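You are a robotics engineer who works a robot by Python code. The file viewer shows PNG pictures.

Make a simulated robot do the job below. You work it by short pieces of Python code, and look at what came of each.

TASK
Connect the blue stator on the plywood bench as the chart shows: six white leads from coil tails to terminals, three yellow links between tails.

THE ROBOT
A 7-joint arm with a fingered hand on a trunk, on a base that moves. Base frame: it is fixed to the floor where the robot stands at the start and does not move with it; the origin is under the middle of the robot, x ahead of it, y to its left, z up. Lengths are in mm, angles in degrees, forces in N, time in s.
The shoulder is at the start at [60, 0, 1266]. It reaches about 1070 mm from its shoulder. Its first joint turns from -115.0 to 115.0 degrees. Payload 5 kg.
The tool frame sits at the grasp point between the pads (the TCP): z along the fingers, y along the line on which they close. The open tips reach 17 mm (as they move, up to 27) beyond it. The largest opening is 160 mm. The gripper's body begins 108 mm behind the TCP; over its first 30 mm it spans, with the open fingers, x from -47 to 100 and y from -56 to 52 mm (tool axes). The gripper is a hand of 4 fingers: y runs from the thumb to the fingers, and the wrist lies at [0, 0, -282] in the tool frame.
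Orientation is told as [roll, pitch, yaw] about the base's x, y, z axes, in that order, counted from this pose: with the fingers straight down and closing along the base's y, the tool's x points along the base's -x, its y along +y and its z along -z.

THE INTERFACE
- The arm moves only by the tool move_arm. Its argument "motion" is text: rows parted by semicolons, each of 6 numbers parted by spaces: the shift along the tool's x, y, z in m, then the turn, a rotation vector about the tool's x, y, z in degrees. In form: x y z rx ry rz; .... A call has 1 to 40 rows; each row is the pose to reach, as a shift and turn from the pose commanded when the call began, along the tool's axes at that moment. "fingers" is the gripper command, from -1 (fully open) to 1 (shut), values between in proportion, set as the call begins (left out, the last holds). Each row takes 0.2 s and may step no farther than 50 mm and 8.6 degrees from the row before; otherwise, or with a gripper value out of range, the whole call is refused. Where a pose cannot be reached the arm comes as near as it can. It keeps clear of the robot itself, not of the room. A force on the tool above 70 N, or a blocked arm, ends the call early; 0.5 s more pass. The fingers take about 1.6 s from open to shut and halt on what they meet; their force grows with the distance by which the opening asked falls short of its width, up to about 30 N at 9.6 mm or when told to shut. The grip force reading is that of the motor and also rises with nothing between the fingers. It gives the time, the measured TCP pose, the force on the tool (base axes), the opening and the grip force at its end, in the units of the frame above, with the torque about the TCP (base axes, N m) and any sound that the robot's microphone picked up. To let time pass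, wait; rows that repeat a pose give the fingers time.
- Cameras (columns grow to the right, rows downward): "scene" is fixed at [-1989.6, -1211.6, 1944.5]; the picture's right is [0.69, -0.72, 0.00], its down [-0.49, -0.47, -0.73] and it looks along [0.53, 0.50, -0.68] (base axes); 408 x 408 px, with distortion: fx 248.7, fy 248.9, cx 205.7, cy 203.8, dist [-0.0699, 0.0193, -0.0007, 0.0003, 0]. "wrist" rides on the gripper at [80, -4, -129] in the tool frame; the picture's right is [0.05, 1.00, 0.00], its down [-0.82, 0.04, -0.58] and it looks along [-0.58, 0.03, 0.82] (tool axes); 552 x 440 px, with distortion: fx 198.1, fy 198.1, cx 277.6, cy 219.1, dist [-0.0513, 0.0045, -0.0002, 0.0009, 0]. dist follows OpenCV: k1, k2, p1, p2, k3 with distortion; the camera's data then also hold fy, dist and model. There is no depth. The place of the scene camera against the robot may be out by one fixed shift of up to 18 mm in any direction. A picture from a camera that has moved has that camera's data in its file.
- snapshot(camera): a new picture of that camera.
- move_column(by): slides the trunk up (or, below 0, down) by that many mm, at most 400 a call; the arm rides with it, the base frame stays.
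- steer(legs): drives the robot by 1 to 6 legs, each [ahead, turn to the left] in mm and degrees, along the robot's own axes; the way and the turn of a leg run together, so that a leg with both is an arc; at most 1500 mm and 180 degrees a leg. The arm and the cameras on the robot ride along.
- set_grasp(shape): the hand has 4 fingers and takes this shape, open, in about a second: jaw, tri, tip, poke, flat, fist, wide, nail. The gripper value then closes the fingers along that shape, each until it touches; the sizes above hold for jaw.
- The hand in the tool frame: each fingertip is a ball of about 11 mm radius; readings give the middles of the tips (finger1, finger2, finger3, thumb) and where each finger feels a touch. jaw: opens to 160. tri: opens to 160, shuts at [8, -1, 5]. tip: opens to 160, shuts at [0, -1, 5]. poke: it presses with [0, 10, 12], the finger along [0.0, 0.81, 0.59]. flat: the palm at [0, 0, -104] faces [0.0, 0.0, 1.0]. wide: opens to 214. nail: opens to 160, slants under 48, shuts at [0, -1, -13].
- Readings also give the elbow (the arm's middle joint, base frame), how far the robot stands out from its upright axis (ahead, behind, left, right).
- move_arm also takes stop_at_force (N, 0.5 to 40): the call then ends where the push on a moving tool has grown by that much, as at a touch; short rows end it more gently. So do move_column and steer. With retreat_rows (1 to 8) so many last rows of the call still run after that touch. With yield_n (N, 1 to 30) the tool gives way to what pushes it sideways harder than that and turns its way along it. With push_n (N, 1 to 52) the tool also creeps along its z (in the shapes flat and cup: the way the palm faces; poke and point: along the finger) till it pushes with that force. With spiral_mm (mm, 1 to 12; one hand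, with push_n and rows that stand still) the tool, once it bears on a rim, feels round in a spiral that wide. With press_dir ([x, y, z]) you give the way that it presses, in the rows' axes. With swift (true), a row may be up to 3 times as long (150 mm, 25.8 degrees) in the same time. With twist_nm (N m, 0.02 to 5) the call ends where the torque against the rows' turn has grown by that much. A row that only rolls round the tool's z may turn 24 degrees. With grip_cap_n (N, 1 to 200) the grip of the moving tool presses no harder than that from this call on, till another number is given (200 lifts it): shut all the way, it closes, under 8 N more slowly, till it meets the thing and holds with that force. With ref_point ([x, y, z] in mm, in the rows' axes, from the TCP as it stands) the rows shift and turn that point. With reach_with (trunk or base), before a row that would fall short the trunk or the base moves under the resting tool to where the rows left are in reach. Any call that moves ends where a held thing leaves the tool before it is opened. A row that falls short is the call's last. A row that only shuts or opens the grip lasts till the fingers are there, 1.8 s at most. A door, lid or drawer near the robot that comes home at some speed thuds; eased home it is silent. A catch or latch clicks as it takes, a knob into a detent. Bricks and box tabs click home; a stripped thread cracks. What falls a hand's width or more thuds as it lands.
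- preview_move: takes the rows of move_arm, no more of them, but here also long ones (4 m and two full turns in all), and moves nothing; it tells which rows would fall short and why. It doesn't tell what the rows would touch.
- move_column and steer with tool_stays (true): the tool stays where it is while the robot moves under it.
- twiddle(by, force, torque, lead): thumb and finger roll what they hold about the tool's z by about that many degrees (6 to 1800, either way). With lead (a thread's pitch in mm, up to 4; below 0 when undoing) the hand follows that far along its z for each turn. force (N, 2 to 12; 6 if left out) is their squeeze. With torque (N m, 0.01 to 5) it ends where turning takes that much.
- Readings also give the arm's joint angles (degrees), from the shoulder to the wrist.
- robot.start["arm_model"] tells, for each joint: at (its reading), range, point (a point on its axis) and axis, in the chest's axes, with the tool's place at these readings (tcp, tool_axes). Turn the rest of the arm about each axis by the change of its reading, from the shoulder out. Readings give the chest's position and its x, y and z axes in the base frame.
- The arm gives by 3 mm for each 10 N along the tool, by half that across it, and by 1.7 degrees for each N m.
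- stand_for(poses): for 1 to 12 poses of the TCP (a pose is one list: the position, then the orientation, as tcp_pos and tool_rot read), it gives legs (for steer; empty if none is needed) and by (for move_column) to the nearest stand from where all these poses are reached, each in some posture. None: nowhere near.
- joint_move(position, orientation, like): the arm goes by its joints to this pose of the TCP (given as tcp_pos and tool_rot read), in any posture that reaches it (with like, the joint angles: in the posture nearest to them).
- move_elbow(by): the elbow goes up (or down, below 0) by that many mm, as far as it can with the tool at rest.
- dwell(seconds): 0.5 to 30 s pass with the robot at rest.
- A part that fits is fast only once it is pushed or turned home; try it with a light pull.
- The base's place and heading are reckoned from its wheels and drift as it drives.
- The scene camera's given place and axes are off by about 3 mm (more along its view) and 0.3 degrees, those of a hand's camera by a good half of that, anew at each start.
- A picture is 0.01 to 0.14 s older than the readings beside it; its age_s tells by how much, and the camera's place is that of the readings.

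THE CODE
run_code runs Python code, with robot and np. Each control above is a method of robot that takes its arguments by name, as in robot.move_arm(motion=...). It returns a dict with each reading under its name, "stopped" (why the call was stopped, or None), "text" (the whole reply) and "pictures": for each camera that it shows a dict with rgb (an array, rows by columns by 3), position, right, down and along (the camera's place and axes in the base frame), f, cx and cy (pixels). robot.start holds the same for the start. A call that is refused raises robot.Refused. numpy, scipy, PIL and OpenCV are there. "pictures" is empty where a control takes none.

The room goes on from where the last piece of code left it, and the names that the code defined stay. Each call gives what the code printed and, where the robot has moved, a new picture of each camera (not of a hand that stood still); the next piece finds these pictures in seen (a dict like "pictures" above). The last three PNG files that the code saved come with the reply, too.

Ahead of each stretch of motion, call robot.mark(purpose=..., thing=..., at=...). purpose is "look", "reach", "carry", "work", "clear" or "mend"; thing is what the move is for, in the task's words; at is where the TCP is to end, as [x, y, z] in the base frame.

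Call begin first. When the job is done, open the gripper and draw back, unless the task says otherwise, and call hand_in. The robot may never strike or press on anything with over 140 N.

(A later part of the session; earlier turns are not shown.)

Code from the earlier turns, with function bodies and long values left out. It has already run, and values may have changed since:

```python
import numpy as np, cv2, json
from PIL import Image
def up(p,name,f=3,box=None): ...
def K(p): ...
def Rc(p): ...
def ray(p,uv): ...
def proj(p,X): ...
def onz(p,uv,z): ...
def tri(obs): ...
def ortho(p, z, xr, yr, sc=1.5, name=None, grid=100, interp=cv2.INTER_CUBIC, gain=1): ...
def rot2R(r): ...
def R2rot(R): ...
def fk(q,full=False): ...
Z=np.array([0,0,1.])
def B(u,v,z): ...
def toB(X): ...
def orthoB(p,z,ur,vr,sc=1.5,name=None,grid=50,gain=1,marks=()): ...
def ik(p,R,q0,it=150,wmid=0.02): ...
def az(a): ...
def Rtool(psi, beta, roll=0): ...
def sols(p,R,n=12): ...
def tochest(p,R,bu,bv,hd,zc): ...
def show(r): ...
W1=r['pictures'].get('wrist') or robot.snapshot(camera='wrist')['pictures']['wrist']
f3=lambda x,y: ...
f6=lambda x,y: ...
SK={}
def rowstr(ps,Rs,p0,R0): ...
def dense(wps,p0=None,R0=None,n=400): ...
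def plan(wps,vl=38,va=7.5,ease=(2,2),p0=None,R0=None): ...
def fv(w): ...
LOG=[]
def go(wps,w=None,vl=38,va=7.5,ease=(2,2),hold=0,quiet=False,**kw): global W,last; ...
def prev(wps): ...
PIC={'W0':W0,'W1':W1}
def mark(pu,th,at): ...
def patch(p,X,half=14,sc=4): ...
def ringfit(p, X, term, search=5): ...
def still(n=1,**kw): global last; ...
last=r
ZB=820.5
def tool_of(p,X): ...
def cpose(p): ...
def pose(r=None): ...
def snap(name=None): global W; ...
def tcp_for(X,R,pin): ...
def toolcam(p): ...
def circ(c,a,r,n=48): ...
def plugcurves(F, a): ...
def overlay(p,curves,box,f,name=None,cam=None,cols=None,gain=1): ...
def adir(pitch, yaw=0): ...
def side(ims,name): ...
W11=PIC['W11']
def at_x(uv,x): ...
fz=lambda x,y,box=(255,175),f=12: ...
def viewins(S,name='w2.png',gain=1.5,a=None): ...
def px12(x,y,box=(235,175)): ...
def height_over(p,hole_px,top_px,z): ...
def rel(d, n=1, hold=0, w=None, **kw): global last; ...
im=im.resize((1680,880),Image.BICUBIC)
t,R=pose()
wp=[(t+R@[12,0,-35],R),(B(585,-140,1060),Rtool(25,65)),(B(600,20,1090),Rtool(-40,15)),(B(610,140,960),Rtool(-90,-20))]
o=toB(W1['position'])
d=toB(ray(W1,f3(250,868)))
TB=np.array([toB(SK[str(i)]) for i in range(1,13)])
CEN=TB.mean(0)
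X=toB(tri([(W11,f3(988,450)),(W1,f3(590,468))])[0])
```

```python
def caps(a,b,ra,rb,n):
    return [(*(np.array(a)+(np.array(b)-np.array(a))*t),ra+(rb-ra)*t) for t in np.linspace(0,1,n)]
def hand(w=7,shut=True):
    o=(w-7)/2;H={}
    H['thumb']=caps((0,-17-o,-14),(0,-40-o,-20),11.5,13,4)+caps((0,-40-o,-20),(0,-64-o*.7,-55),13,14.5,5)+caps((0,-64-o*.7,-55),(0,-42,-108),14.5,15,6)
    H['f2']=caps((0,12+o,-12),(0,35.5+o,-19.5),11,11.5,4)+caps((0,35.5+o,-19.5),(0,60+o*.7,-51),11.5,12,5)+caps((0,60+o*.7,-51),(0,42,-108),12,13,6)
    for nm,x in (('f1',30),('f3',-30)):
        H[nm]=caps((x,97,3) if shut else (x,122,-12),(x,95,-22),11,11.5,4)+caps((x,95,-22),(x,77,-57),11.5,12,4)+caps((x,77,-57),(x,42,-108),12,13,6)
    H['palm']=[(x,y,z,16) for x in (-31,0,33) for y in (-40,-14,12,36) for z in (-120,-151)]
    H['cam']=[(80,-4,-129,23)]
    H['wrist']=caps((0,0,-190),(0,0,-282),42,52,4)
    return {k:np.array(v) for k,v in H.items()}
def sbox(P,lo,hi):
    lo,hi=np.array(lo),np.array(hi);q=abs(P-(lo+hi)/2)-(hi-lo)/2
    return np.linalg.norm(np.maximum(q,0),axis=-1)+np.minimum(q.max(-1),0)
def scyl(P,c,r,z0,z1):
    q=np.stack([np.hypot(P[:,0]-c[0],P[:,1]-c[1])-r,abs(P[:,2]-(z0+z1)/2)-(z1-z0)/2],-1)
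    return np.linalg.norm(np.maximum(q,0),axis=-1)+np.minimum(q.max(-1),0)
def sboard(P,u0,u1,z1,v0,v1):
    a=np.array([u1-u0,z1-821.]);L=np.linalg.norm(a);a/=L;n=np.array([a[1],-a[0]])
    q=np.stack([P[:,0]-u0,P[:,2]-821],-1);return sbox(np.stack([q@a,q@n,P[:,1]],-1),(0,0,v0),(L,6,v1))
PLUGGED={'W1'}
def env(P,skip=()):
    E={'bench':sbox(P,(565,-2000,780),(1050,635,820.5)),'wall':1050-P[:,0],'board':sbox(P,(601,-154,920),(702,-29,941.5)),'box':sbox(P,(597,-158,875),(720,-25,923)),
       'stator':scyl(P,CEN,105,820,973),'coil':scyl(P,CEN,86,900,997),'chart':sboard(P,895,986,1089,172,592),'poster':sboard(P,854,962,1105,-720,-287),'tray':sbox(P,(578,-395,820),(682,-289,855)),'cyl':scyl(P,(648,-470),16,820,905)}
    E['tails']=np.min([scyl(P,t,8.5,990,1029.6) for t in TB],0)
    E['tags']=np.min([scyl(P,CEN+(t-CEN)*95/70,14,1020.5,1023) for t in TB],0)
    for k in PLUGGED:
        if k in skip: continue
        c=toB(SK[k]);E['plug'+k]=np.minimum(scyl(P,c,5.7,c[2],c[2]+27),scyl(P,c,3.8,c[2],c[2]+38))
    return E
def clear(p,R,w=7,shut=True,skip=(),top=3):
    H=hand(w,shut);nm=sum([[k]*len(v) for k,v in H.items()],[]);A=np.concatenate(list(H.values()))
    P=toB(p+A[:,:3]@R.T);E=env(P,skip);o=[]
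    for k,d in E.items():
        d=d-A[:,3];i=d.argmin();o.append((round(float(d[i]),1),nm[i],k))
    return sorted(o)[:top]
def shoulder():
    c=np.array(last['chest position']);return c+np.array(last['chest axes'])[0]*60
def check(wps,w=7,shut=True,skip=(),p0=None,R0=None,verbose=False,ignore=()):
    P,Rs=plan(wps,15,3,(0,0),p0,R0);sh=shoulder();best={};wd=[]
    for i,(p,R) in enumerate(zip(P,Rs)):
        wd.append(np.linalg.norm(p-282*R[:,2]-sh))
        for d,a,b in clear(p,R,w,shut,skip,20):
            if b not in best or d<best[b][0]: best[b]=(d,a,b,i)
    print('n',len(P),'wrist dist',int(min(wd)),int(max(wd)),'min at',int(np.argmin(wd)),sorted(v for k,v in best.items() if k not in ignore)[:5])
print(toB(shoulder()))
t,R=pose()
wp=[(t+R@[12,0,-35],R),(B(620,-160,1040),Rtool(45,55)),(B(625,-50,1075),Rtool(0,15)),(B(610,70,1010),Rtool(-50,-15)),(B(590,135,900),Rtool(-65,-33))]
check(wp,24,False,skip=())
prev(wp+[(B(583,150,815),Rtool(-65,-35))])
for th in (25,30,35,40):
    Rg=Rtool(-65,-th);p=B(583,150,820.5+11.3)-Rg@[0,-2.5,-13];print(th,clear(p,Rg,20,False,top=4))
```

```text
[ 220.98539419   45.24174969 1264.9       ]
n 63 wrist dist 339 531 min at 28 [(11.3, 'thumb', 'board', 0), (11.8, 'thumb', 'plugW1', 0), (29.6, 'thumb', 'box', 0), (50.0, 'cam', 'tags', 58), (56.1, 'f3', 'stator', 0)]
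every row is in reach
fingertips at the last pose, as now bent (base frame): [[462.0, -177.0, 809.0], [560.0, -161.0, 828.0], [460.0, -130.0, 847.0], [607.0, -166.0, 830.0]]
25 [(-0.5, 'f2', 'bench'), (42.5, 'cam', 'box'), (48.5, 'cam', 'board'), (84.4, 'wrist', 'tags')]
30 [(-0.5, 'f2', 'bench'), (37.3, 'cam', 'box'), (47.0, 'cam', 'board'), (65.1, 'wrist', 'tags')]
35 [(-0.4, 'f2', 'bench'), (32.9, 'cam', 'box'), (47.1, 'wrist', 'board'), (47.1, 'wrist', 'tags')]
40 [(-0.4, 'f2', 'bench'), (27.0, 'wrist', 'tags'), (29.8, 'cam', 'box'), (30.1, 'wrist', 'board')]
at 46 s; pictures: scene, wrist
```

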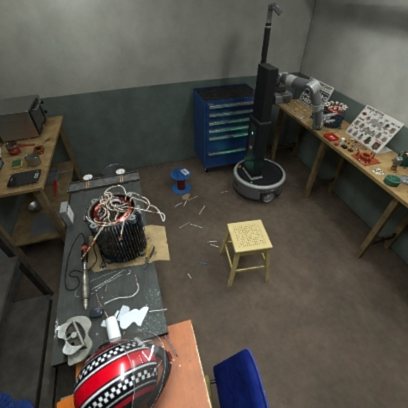

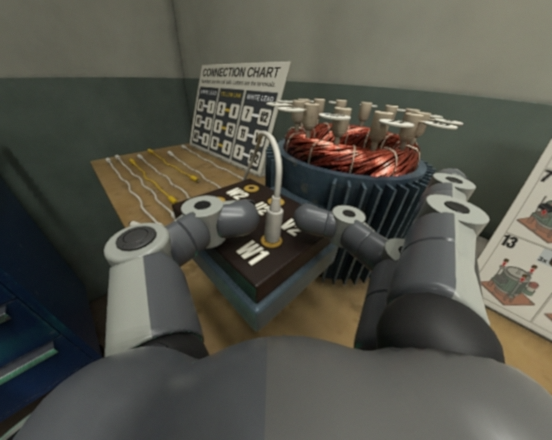

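```python
mark('reach','white lead',B(583,150,825))
go(wp[:4],w=21,vl=35,va=7.5)
snap('W24');up(W,'w.png',3)
```

```text
t 51.5 tcpB [ 610.9   71.7 1012.9] rot [0.0, -14.6, 101.1] F [ 0.3  0.3 -0.1] w 20.7 g 0.1 stop None
  q [2.0, 24.8, -2.8, 123.7, 3.9, 50.3, 108.7] tips [0.6, 20.8, -11.9] [0.3, -22.5, -14.4]
  rows 24 err [0.9 1.7 2.9] [-0.39 -0.07  0.6 ]
   ["joints allow a turn about the tool's z of: [170.0, -330.0]"]
  snap W24 tcp [ 610.9   71.  1012.9]
at 51 s; pictures: scene, wrist, w.png
```

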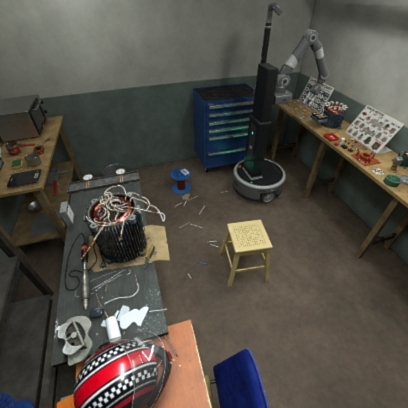

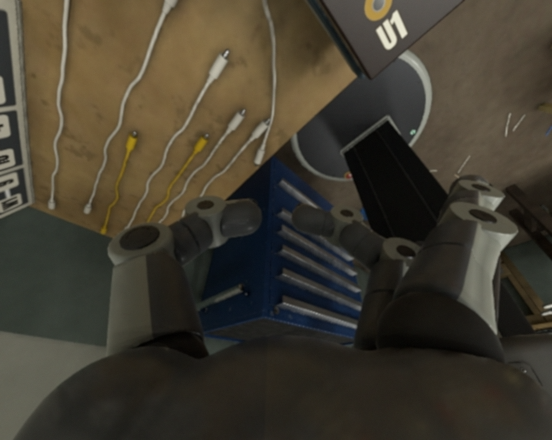

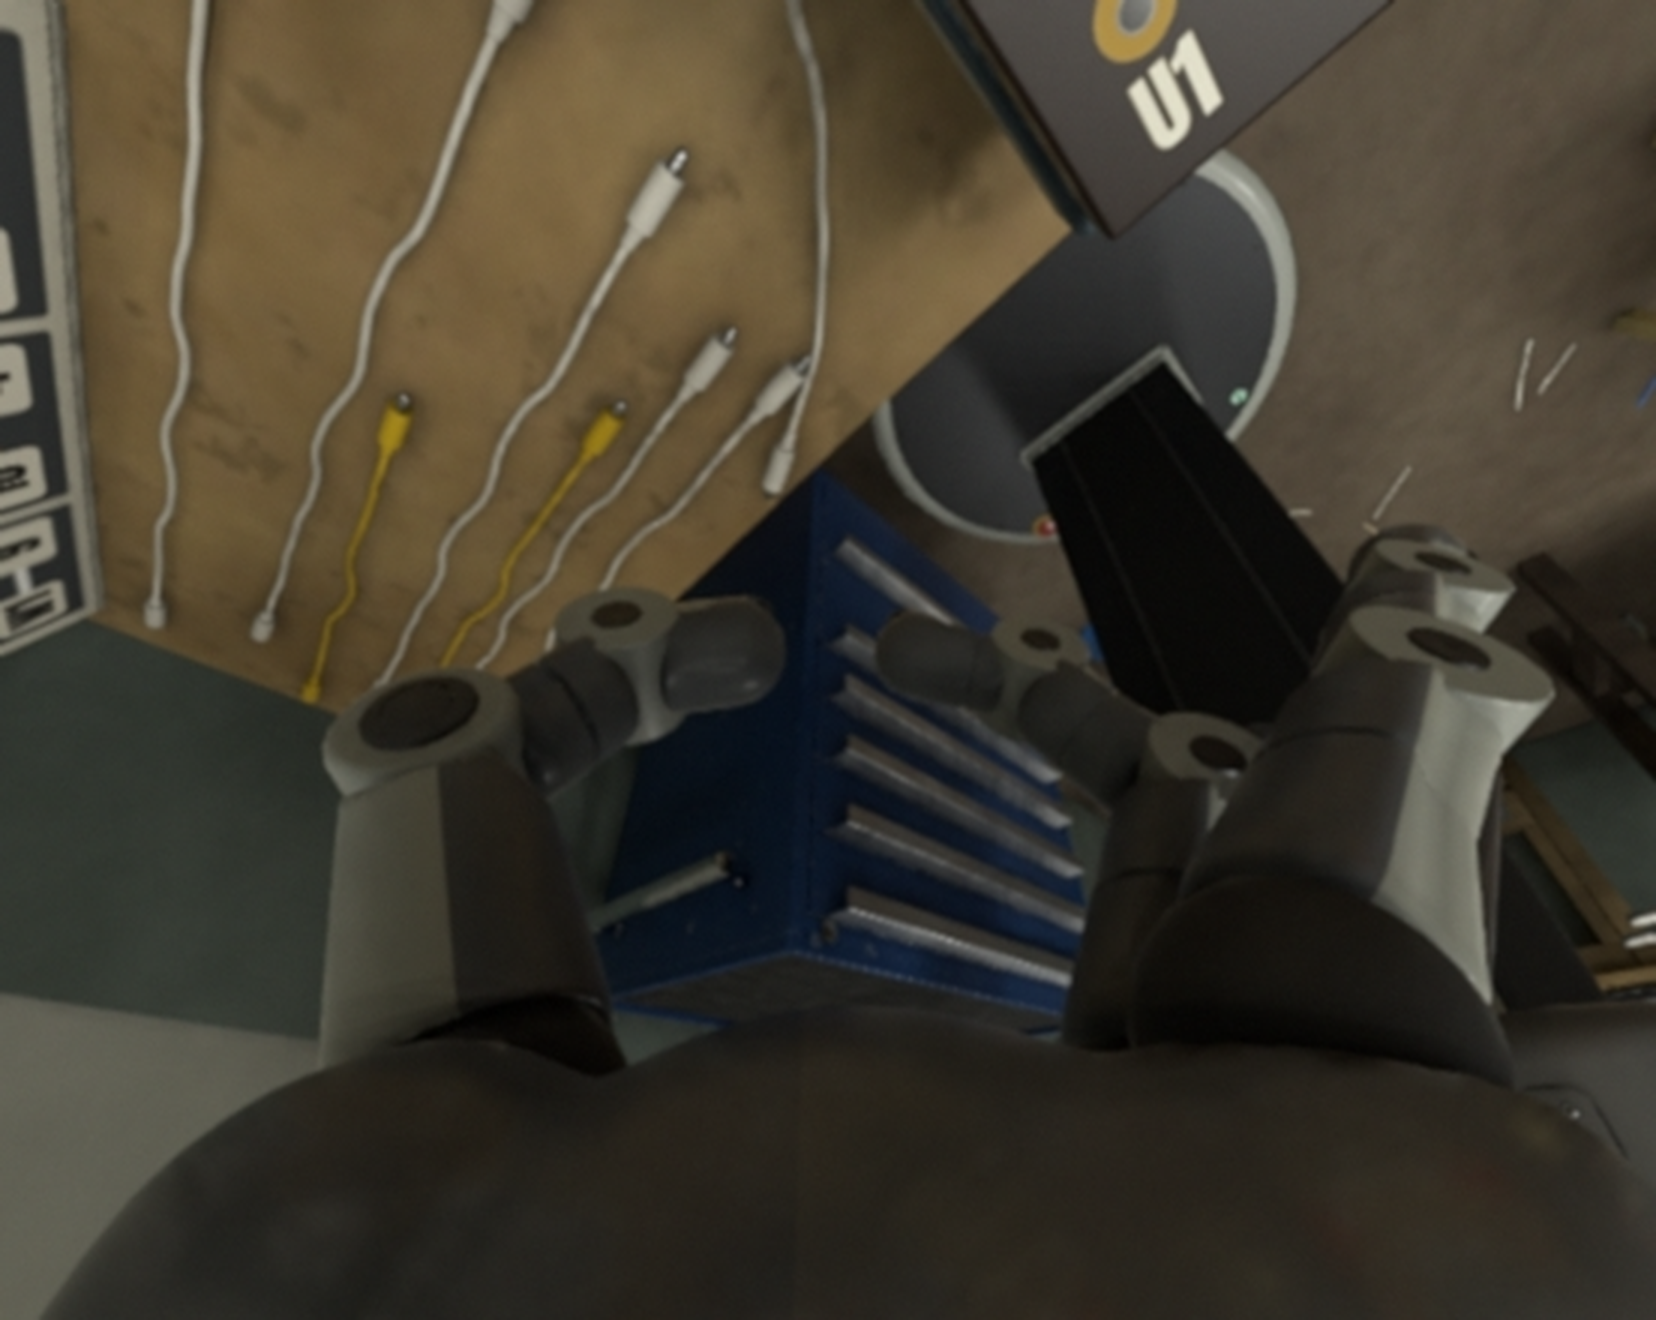

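```python
orthoB(W,826.2,(540,720),(20,240),6,'o1.png',grid=10,gain=1.5)
```

```text
at 51 s; pictures: o1.png
```

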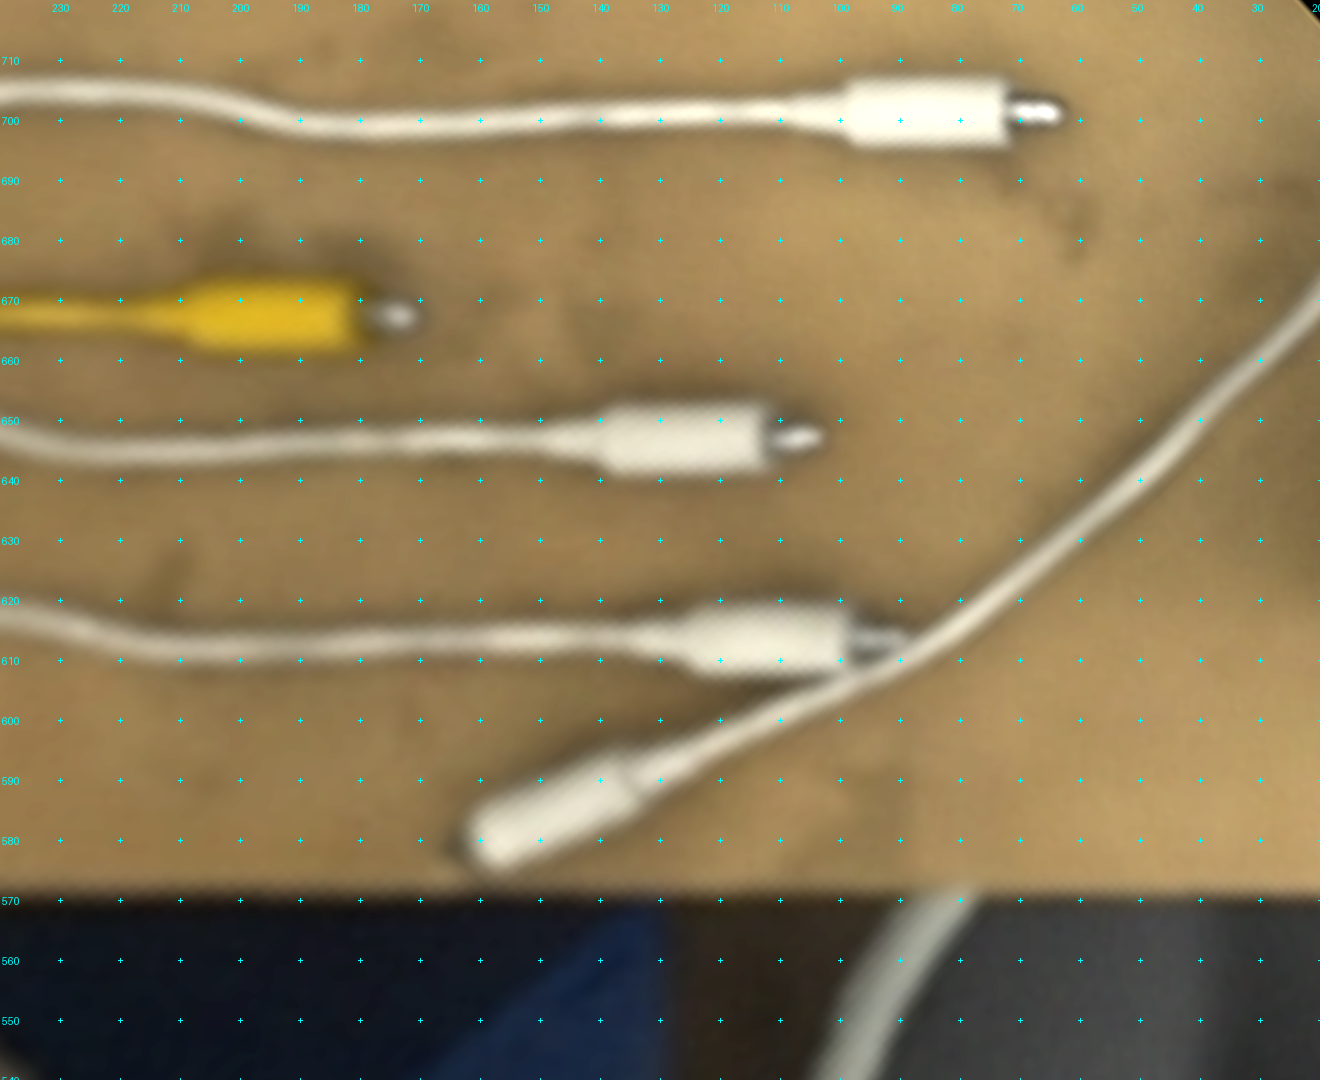

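```python
PC=np.array([0,-1.8,-13.0])   # middle between the tips when open a little
def grasp_pose(c,gam,tilt,roll=0,h=11.2,cfg=2):
    R=Rtool(gam+180,-tilt,roll) if cfg==2 else Rtool(gam,tilt,roll)
    return B(c[0],c[1],ZB+h)-R@PC,R
pg,Rg=grasp_pose((586.4,142.1),113,35,2)
wp=[(B(600,115,930),Rtool(-63,-28,2)),(pg+[0,0,24],Rg)]
check(wp,20,False)
go(wp,w=20,vl=30)
snap('W25');up(W,'w2.png',8,(190,110,370,290))
orthoB(W,826.2,(550,640),(90,200),9,'o1.png',grid=10,gain=1.5,marks=[(586.4,142.1)])
```

```text
n 13 wrist dist 440 472 min at 0 [(20.6, 'cam', 'board', 9), (20.6, 'cam', 'box', 10), (23.8, 'thumb', 'bench', 12), (44.9, 'cam', 'tags', 4), (56.2, 'cam', 'stator', 6)]
t 53.6 tcpB [583.2 149.9 845.8] rot [2.6, -35.1, 81.9] F [-0.2 -1.3  0.2] w 20.7 g 0.0 stop None
  q [13.9, 55.0, 8.1, 117.1, 29.6, 41.6, 101.0] tips [0.6, 20.8, -11.9] [0.3, -22.5, -14.4]
  rows 9 err [1.7 1.8 0.7] [ 0.14  0.11 -0.11]
   ["joints allow a turn about the tool's z of: [140.0, -350.0]"]
  snap W25 tcp [583.  149.8 845.1]
at 54 s; pictures: scene, wrist, w2.png, o1.png
```

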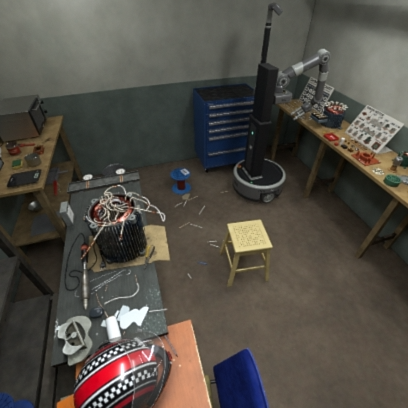

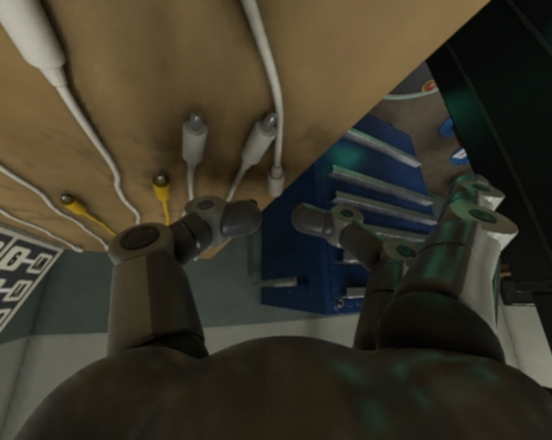

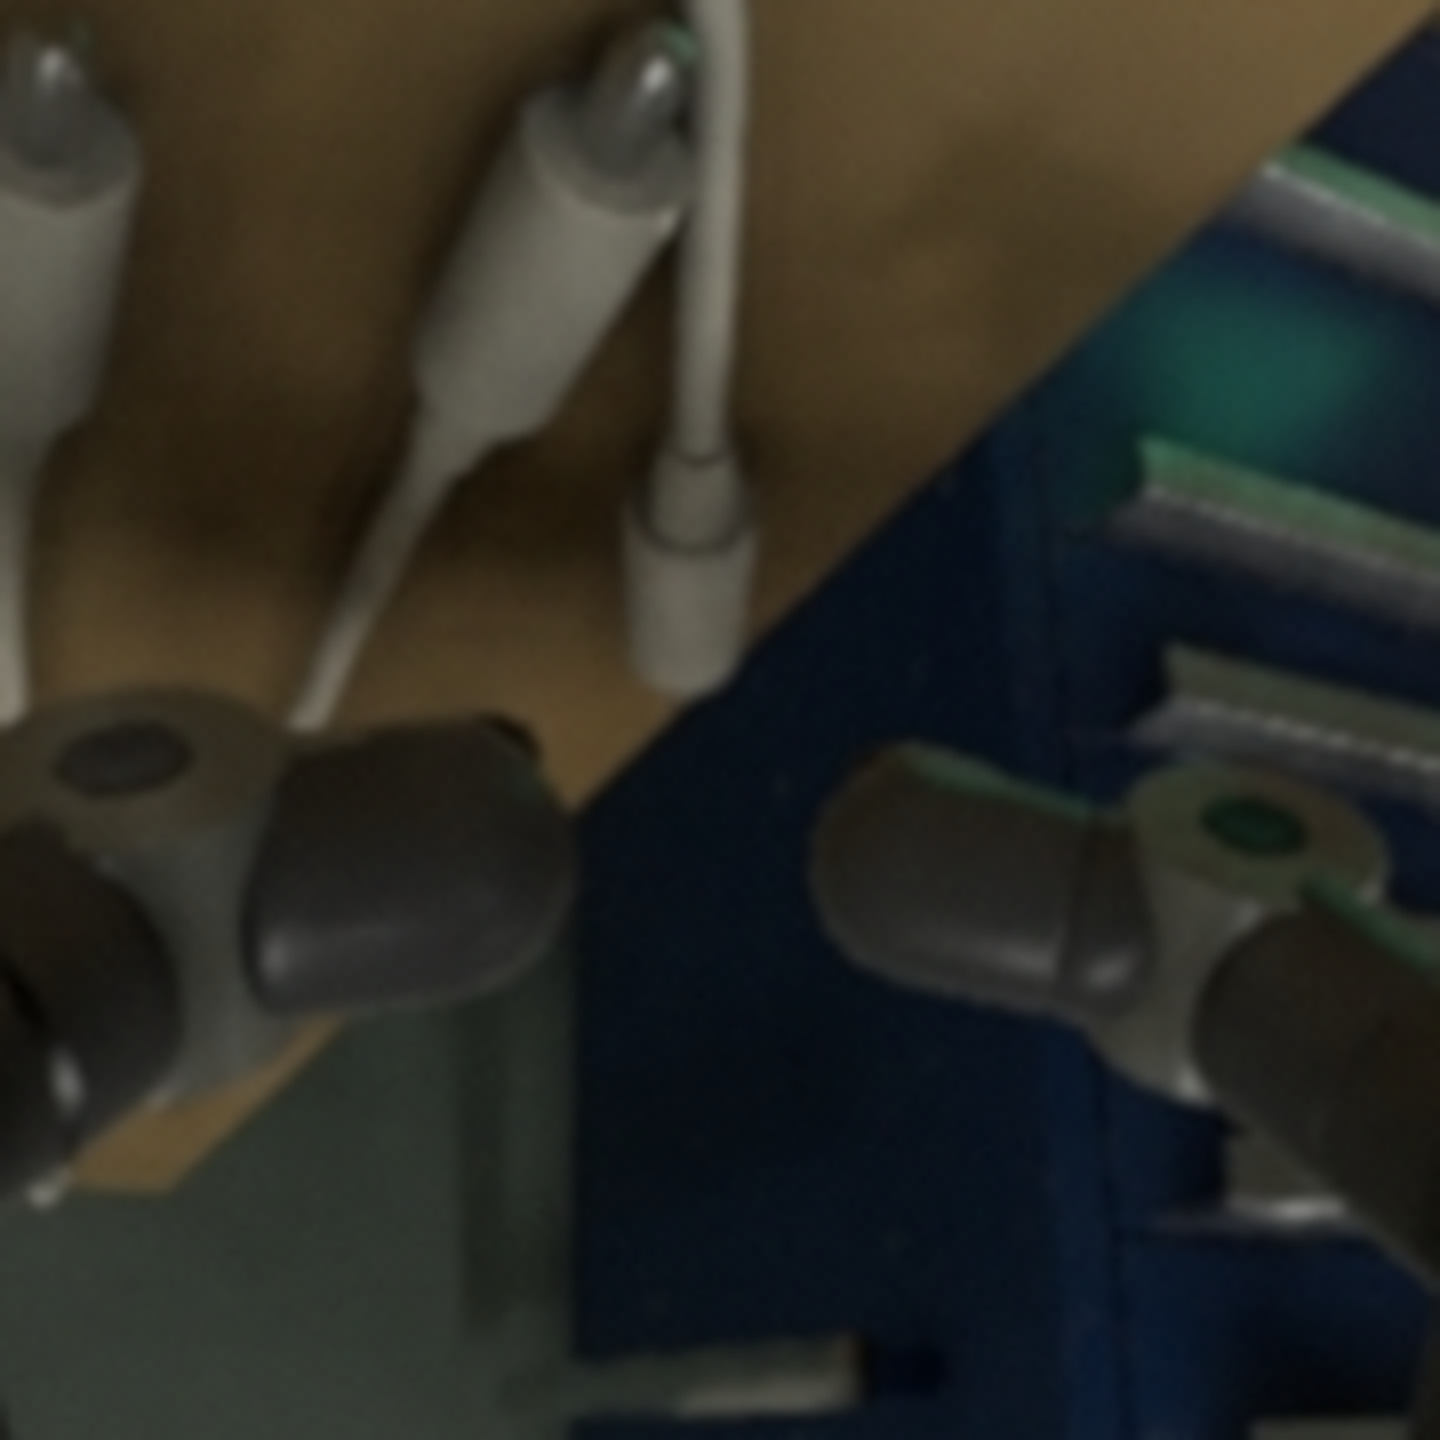

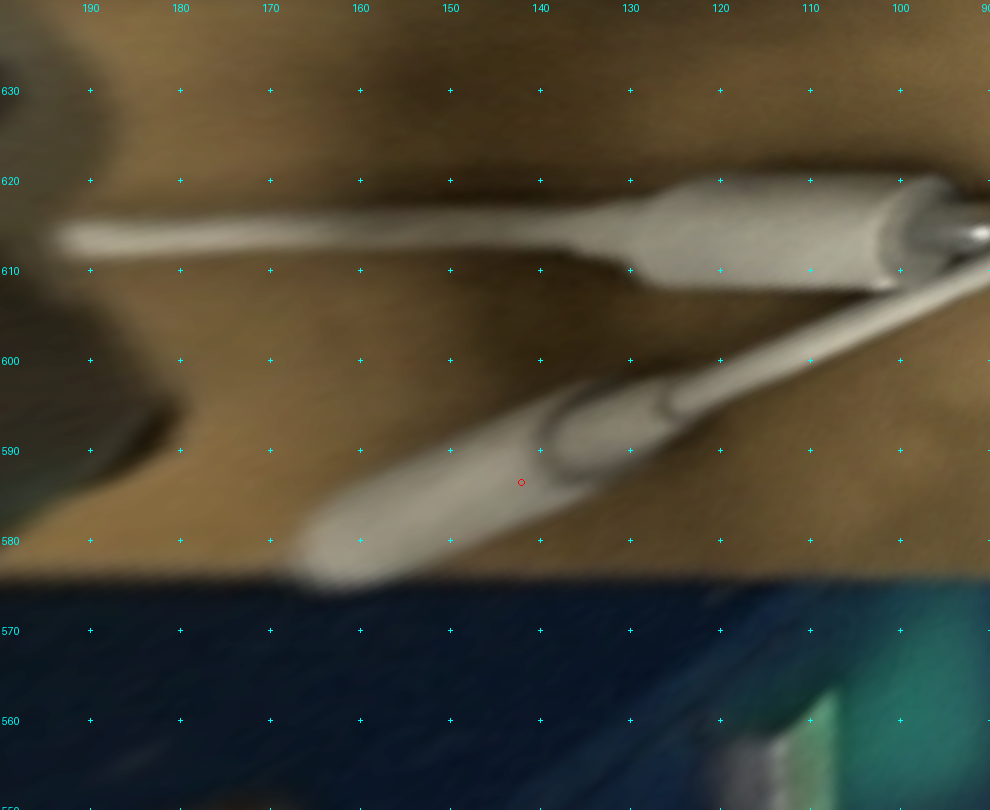

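```python
pg,Rg=grasp_pose((588.0,142.3),114,35,2)
go([(pg+[0,0,8],Rg),(pg+[0,0,-7],Rg)],vl=4,ease=(0,0),stop_at_force=4)
print(last['fingertips'])
snap('W26');up(W,'w2.png',8,(190,130,370,290));print(toB(pg))
```

```text
t 55.6 tcpB [581.8 148.7 824.3] rot [2.4, -35.1, 82.6] F [0.3 0.3 2.5] w 20.8 g 0.1 stop stopped in row 8: the force on the tool changed by as much as was asked; the commanded pose now lies on the row's line, as far along as the tool got
  q [13.9, 58.1, 8.1, 115.4, 30.3, 40.1, 99.9] tips [0.6, 20.8, -11.9] [0.3, -22.5, -14.4]
  rows 8 err [-1.2  0.4 10.2] [ 0.12 -0.05 -0.52]
   ["joints allow a turn about the tool's z of: [120.0, -350.0]", "stopped in row 8: the force on the tool changed by as much as was asked; the commanded pose now lies on the row's line, as far along as the tool got"]
[[30.5, 124.5, -15.3], [0.6, 20.8, -11.9], [-30.0, 122.9, -12.6], [0.3, -22.5, -14.4]]
  snap W26 tcp [582.1 146.9 823.8]
[582.98427707 148.22900476 821.12032959]
at 56 s; pictures: scene, wrist, w2.png
```

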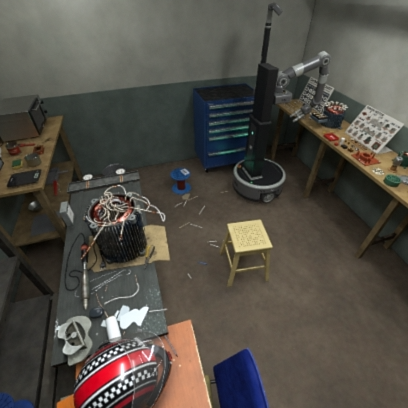

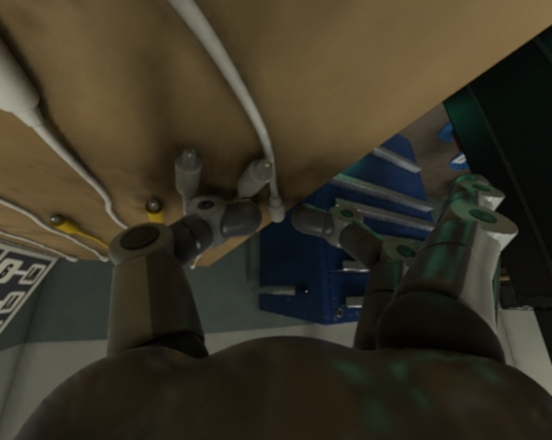

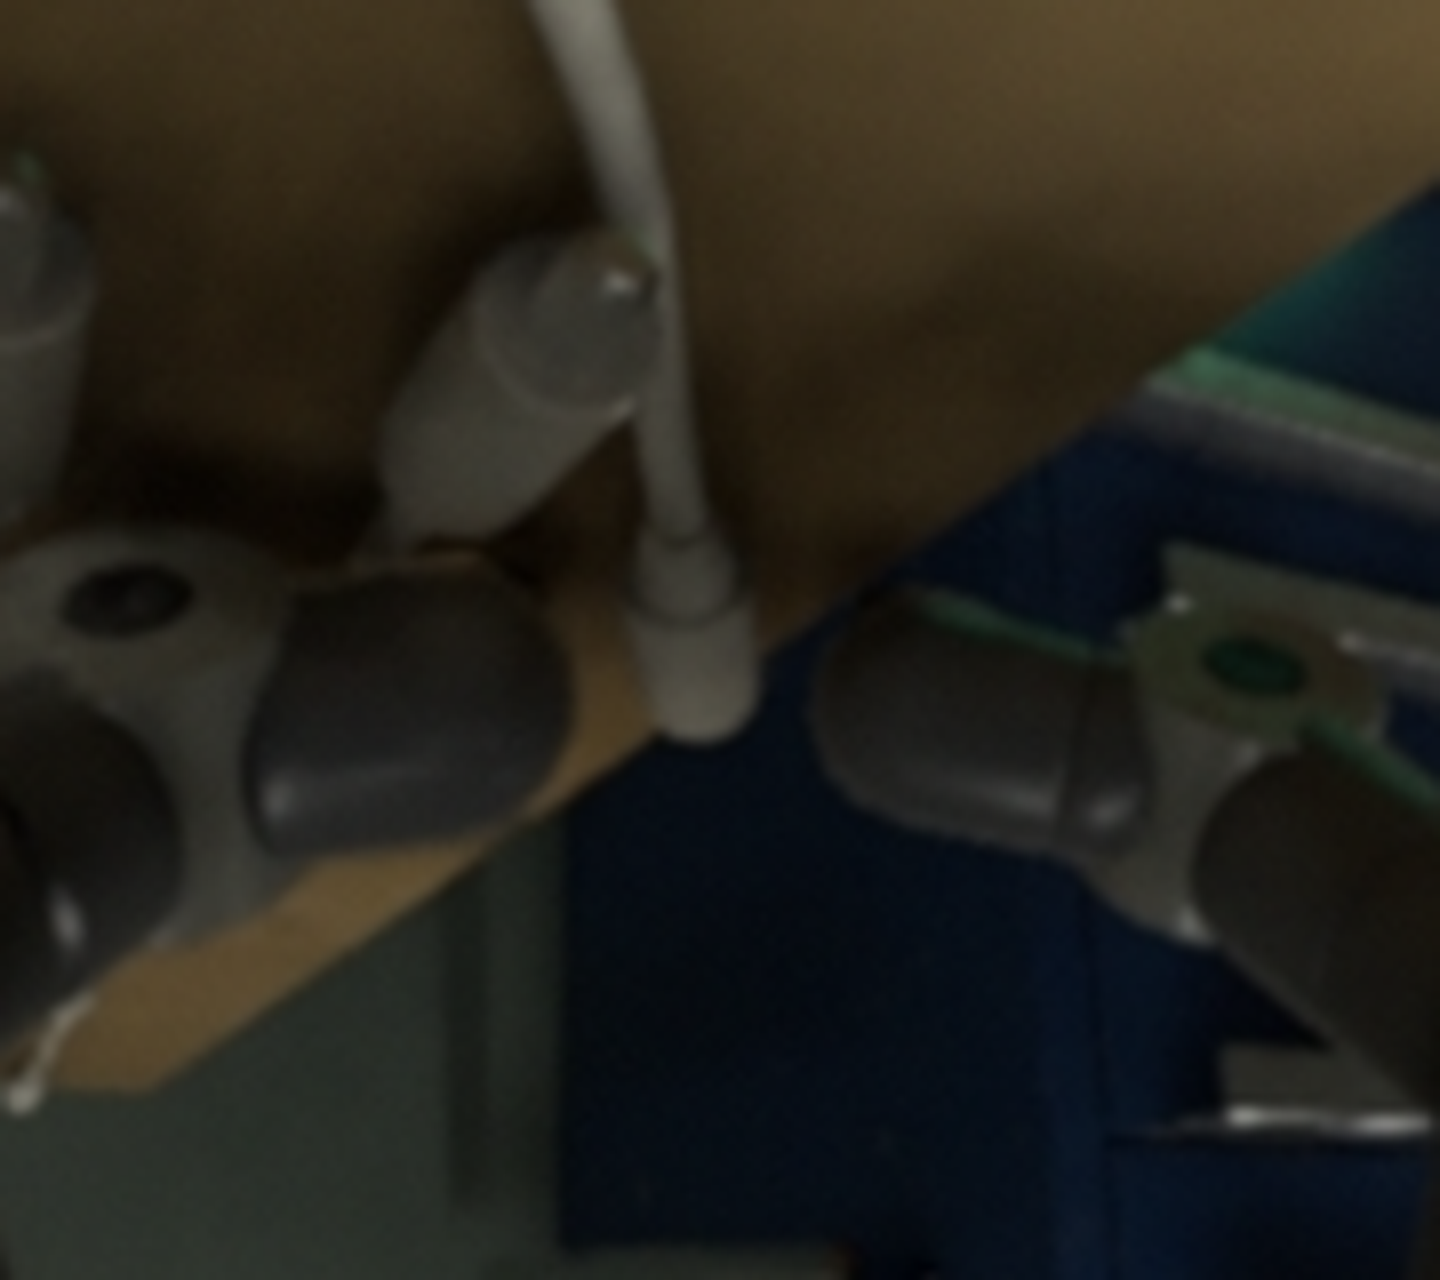

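```python
t,R=pose()
print(last['torque'],last['contact_force'],'torque in tool',(np.array(last['torque'])@R).round(3),'F tool',(np.array(last['contact_force'])@R).round(2))
print([ (l['torque'],l['contact_force']) for l in LOG[-3:]])
print(clear(t,R,20,False,top=4), toB(W['position']))
def plug_on_bench(p,back_px,front_px):
    # pixels of the centres of the back and front faces
    b=toB(onz(p,back_px,ZB+5.7));f=toB(onz(p,front_px,ZB+5.7));return b,f
Fw=B(581,159,826.2);aw=az(114.8)
overlay(W,plugcurves(Fw,aw)+plugcurves(B(613.7,98,826.2),az(-90)),(225,140,325,240),12,'w2.png',gain=2.5)
```

```text
[-0.06, -0.05, 0.01] [0.4, 0.1, 2.5] torque in tool [ 0.041  0.055 -0.039] F tool [-1.56 -0.3  -1.98]
[([0.02, 0.01, 0.0], [0.4, 0.1, -0.1]), ([0.03, -0.01, -0.03], [-0.8, -1.0, 0.2]), ([-0.06, -0.05, 0.01], [0.4, 0.1, 2.5])]
[(2.4, 'thumb', 'bench'), (23.3, 'cam', 'box'), (37.3, 'wrist', 'tags'), (39.3, 'cam', 'board')] [643.17021159  21.95902828 881.8       ]
at 56 s; pictures: w2.png
```

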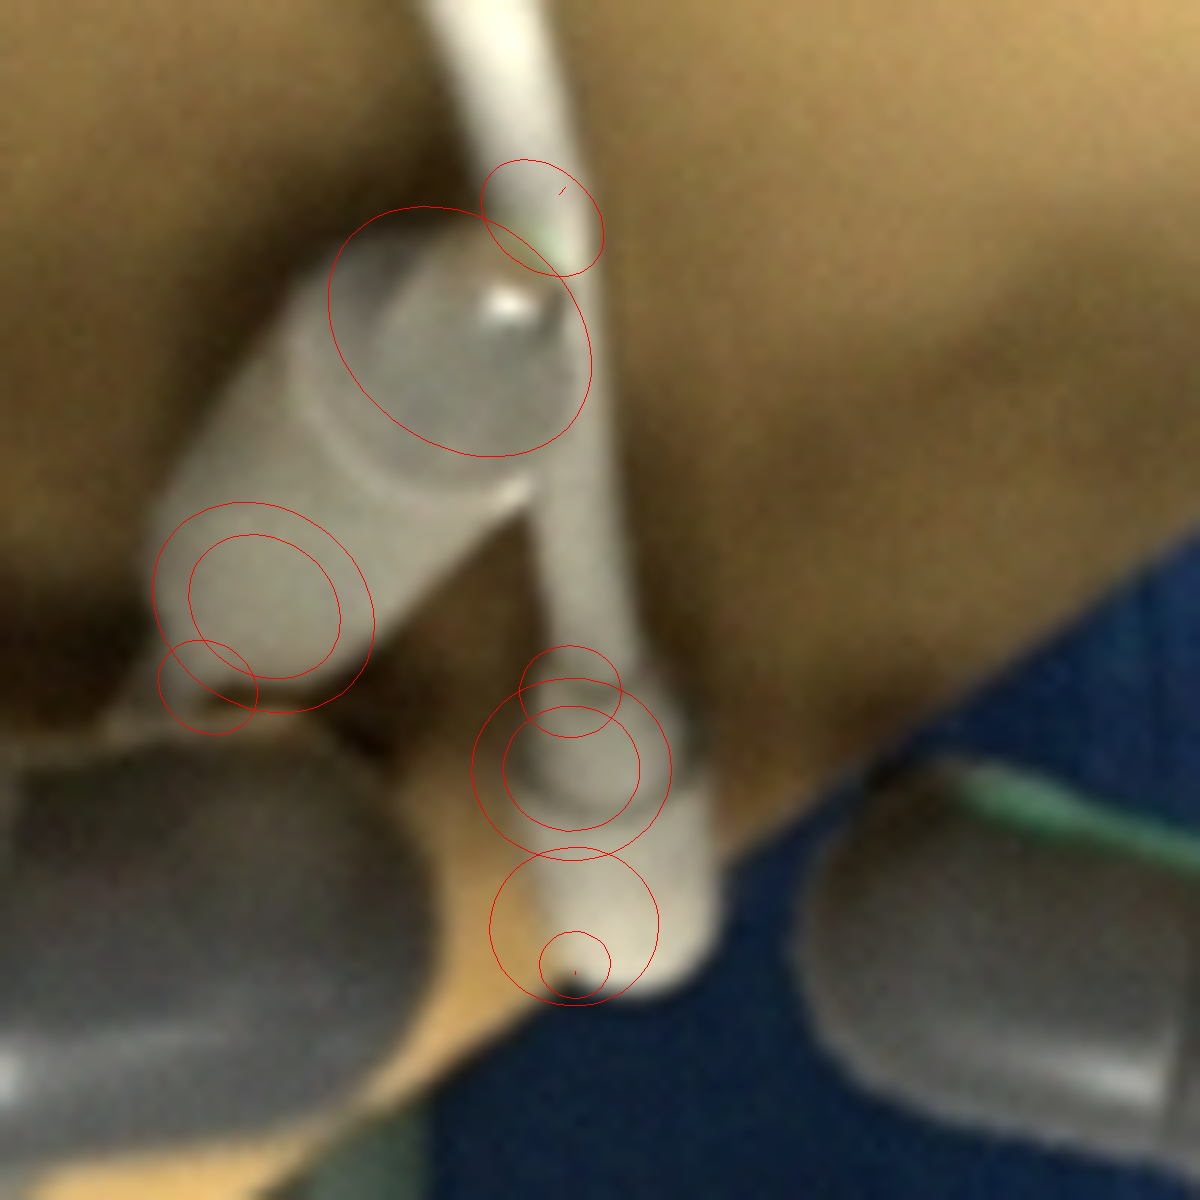

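```python
t,R=pose()
pg,Rg=grasp_pose((586.5,141.8),117,35,-1)
dn=lambda R:[float(x) for x in R.T@-Z]
go([(np.r_[pg[:2],t[2]-1],Rg)],vl=2,va=2,ease=(0,0),hold=2,push_n=6,press_dir=dn(R))
print(last['fingertips'],last['torque'])
snap('W27');i1=overlay(W,[],(235,170,315,250),12,gain=2.5)
t,R=pose()
still(3,fingers=1,push_n=5,press_dir=dn(R),grip_cap_n=5);print(last['fingertips'],last['torque'])
snap('W28');side([i1,overlay(W,[],(235,170,315,250),12,gain=2.5)],'w2.png')
```

```text
t 56.7 tcpB [580.5 148.3 822.1] rot [-1.7, -35.2, 88.5] F [ 0.4 -1.4  7.4] w 20.8 g 0.0 stop None
  q [15.5, 58.5, 9.7, 115.7, 29.7, 38.6, 95.8] tips [0.6, 20.8, -11.9] [-0.6, -22.2, -14.9]
  rows 5 err [-1.1  0.6 -0.7] [ 0.19 -0.4   0.02]
   ['mean force: [-0.32, -0.9, 5.32]', 'touch: [-, [5.5, 13.7, -1.8], -, [7.5, -13.2, -2.1]]', "joints allow a turn about the tool's z of: [120.0, -340.0]"]
[[30.5, 124.5, -15.3], [0.6, 20.8, -11.9], [-30.0, 122.9, -12.6], [-0.6, -22.2, -14.9]] [-0.04, -0.02, 0.0]
  snap W27 tcp [581.5 149.5 821. ]
t 57.8 tcpB [582.4 151.4 823.3] rot [-1.7, -35.1, 88.6] F [1.1 1.  6.9] w 5.6 g 4.5 stop None
  q [15.5, 58.5, 9.7, 115.7, 29.7, 38.6, 95.7] tips [0.4, 10.7, -11.8] [-0.5, -17.1, -14.3]
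   ['touch: [-, [3.1, 5.6, -6.4], -, [4.9, -8.2, -4.8]]']
[[30.0, 122.5, -13.0], [0.4, 10.7, -11.8], [-29.3, 120.2, -10.8], [-0.5, -17.1, -14.3]] [-0.08, -0.08, 0.01]
  snap W28 tcp [581.3 150.2 821.7]
at 58 s; pictures: scene, wrist, w2.png
```

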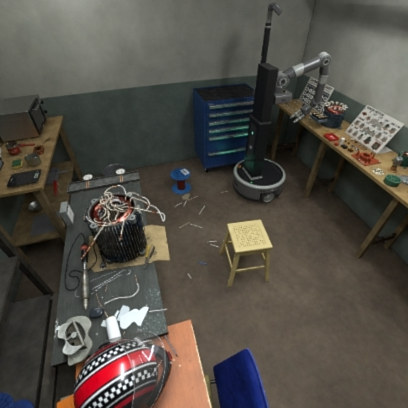

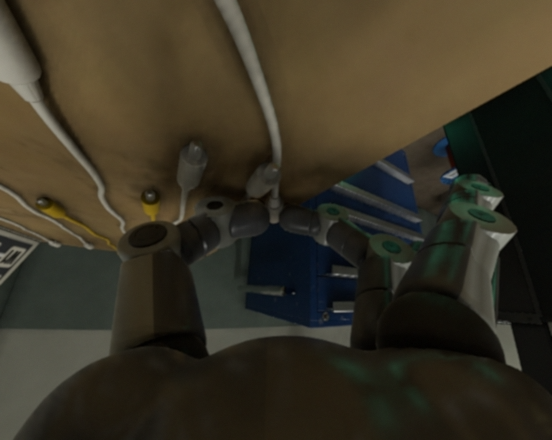

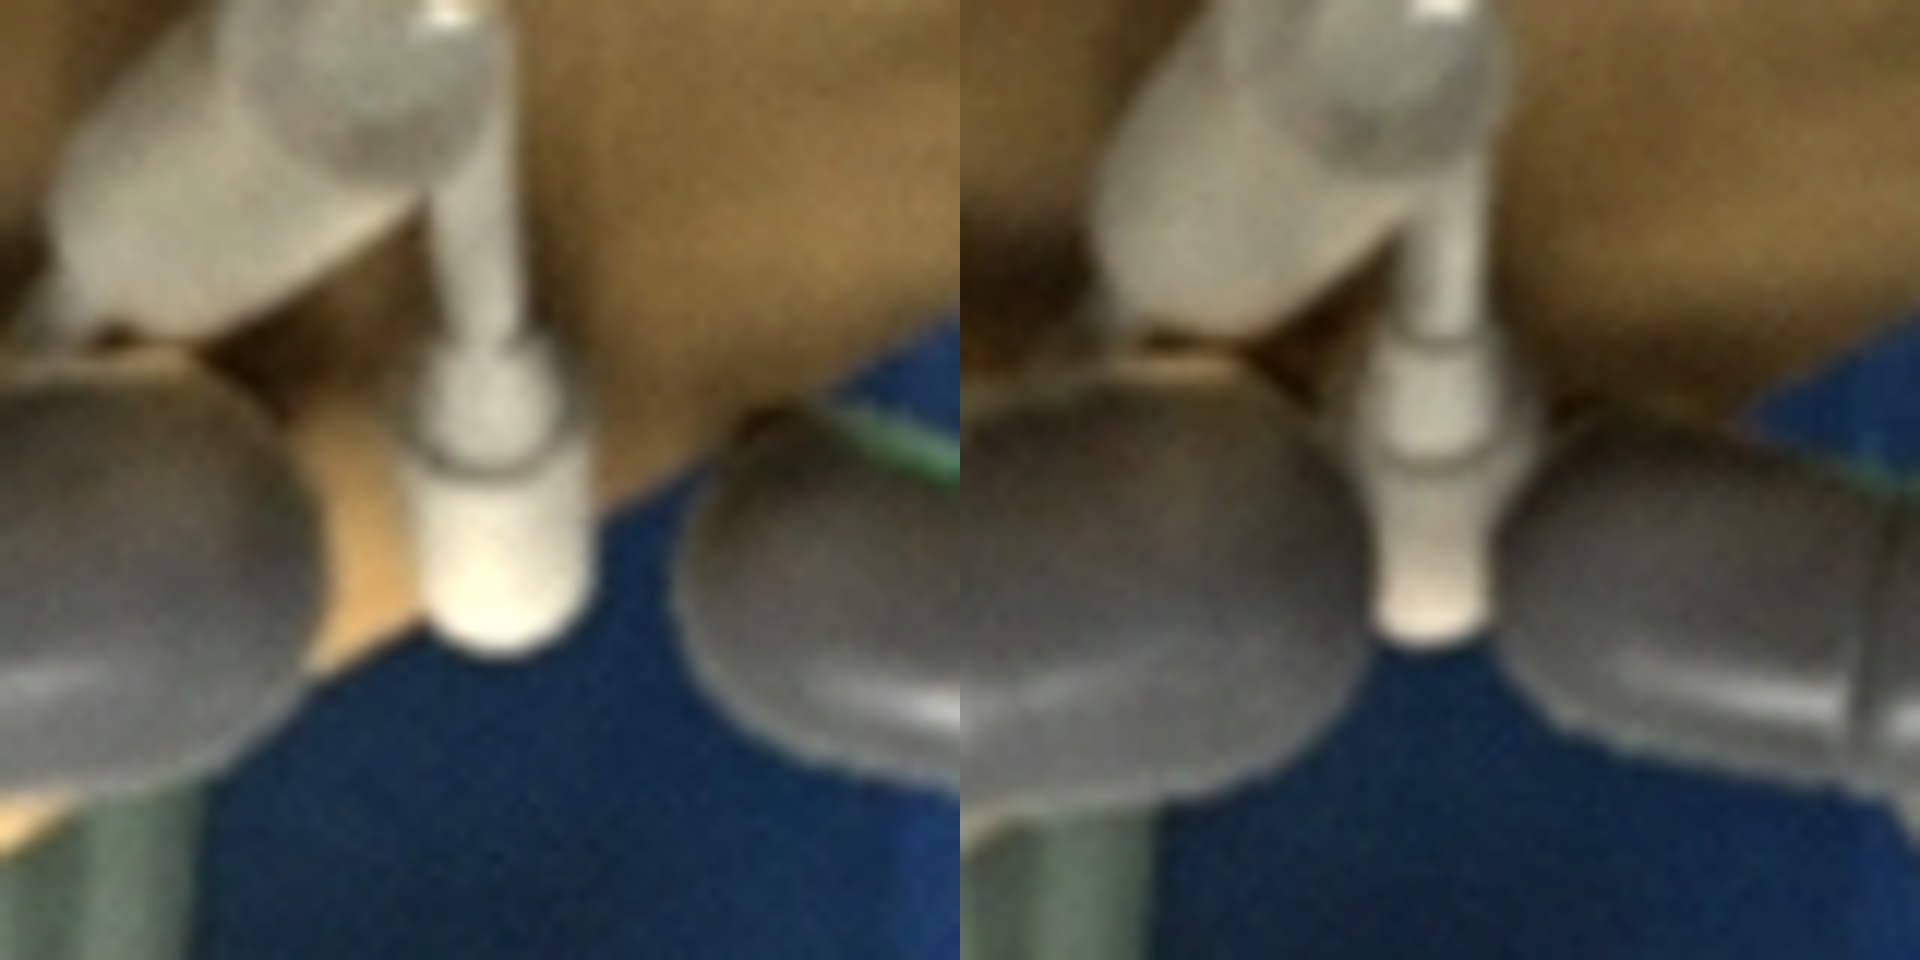

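```python
t,R=pose()
still(2,fingers=1,push_n=4,press_dir=dn(R),grip_cap_n=20);print(last['fingertips'],last['torque'])
snap('W29');overlay(W,[],(235,170,315,250),12,'w2.png',gain=2.5)
```

```text
t 58.7 tcpB [582.  151.  823.7] rot [-1.6, -35.1, 88.6] F [ 0.6 -0.7  4. ] w 3.0 g 19.5 stop None
  q [15.5, 58.5, 9.7, 115.8, 29.7, 38.7, 95.7] tips [0.0, 11.1, -11.2] [-0.5, -17.1, -14.3]
   ['touch: [-, [-1.0, 3.8, -3.3], -, [-0.2, -8.1, -4.3]]']
[[30.3, 101.3, 1.7], [0.0, 11.1, -11.2], [-30.0, 99.6, 1.9], [-0.5, -17.1, -14.3]] [-0.04, 0.0, 0.0]
  snap W29 tcp [581.1 149.8 822.1]
at 59 s; pictures: scene, wrist, w2.png
```

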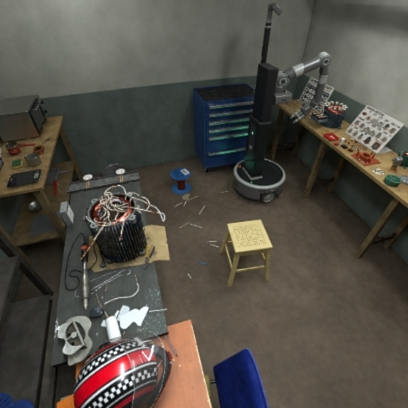

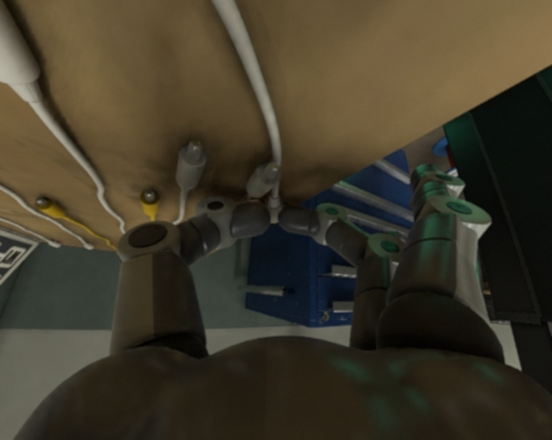

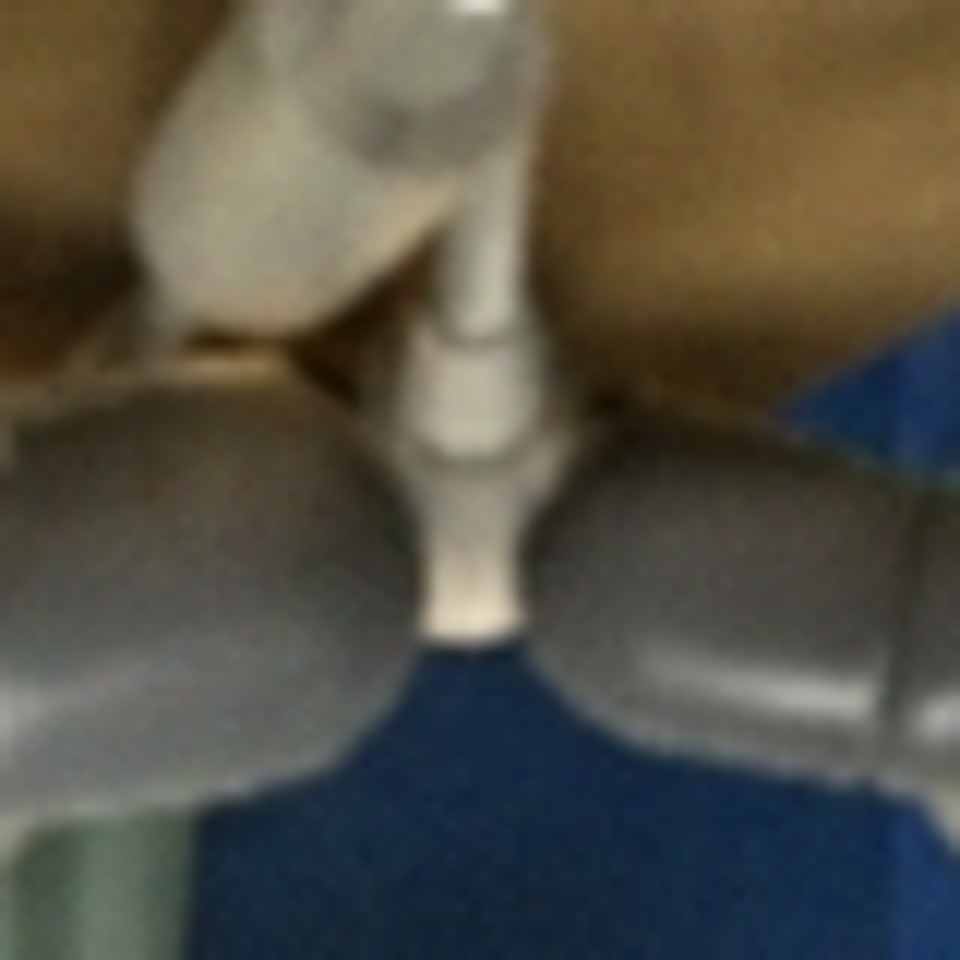

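```python
t,R=pose()
mark('carry','white lead',SK['9']+[0,0,30])
go([(t+[0,0,14],R),(t+B(12,-4,45),R)],vl=10,ease=(1,0));print(last['fingertips'])
snap('W30');side([overlay(PIC['W29'],[],(235,170,315,250),12,gain=2.5),overlay(W,[],(235,170,315,250),12,gain=2.5)],'w2.png')
```

```text
t 60.4 tcpB [592.2 146.3 866.1] rot [-1.4, -35.2, 88.6] F [0.3 0.9 0.8] w 2.1 g 8.7 stop None
  q [14.2, 52.3, 8.2, 117.0, 27.0, 44.2, 97.5] tips [0.0, 11.1, -11.2] [-0.5, -17.1, -14.3]
  rows 6 err [-0.8  0.5 -1. ] [-0.01  0.21 -0.01]
   ['touch: [-, [-0.7, 4.0, -4.7], -, [-0.8, -7.4, -3.6]]', "joints allow a turn about the tool's z of: [150.0, -340.0]"]
[[29.2, 93.7, 5.1], [0.0, 11.1, -11.2], [-30.4, 93.8, 4.7], [-0.5, -17.1, -14.3]]
  snap W30 tcp [592.2 145.3 865.3]
at 60 s; pictures: scene, wrist, w2.png
```

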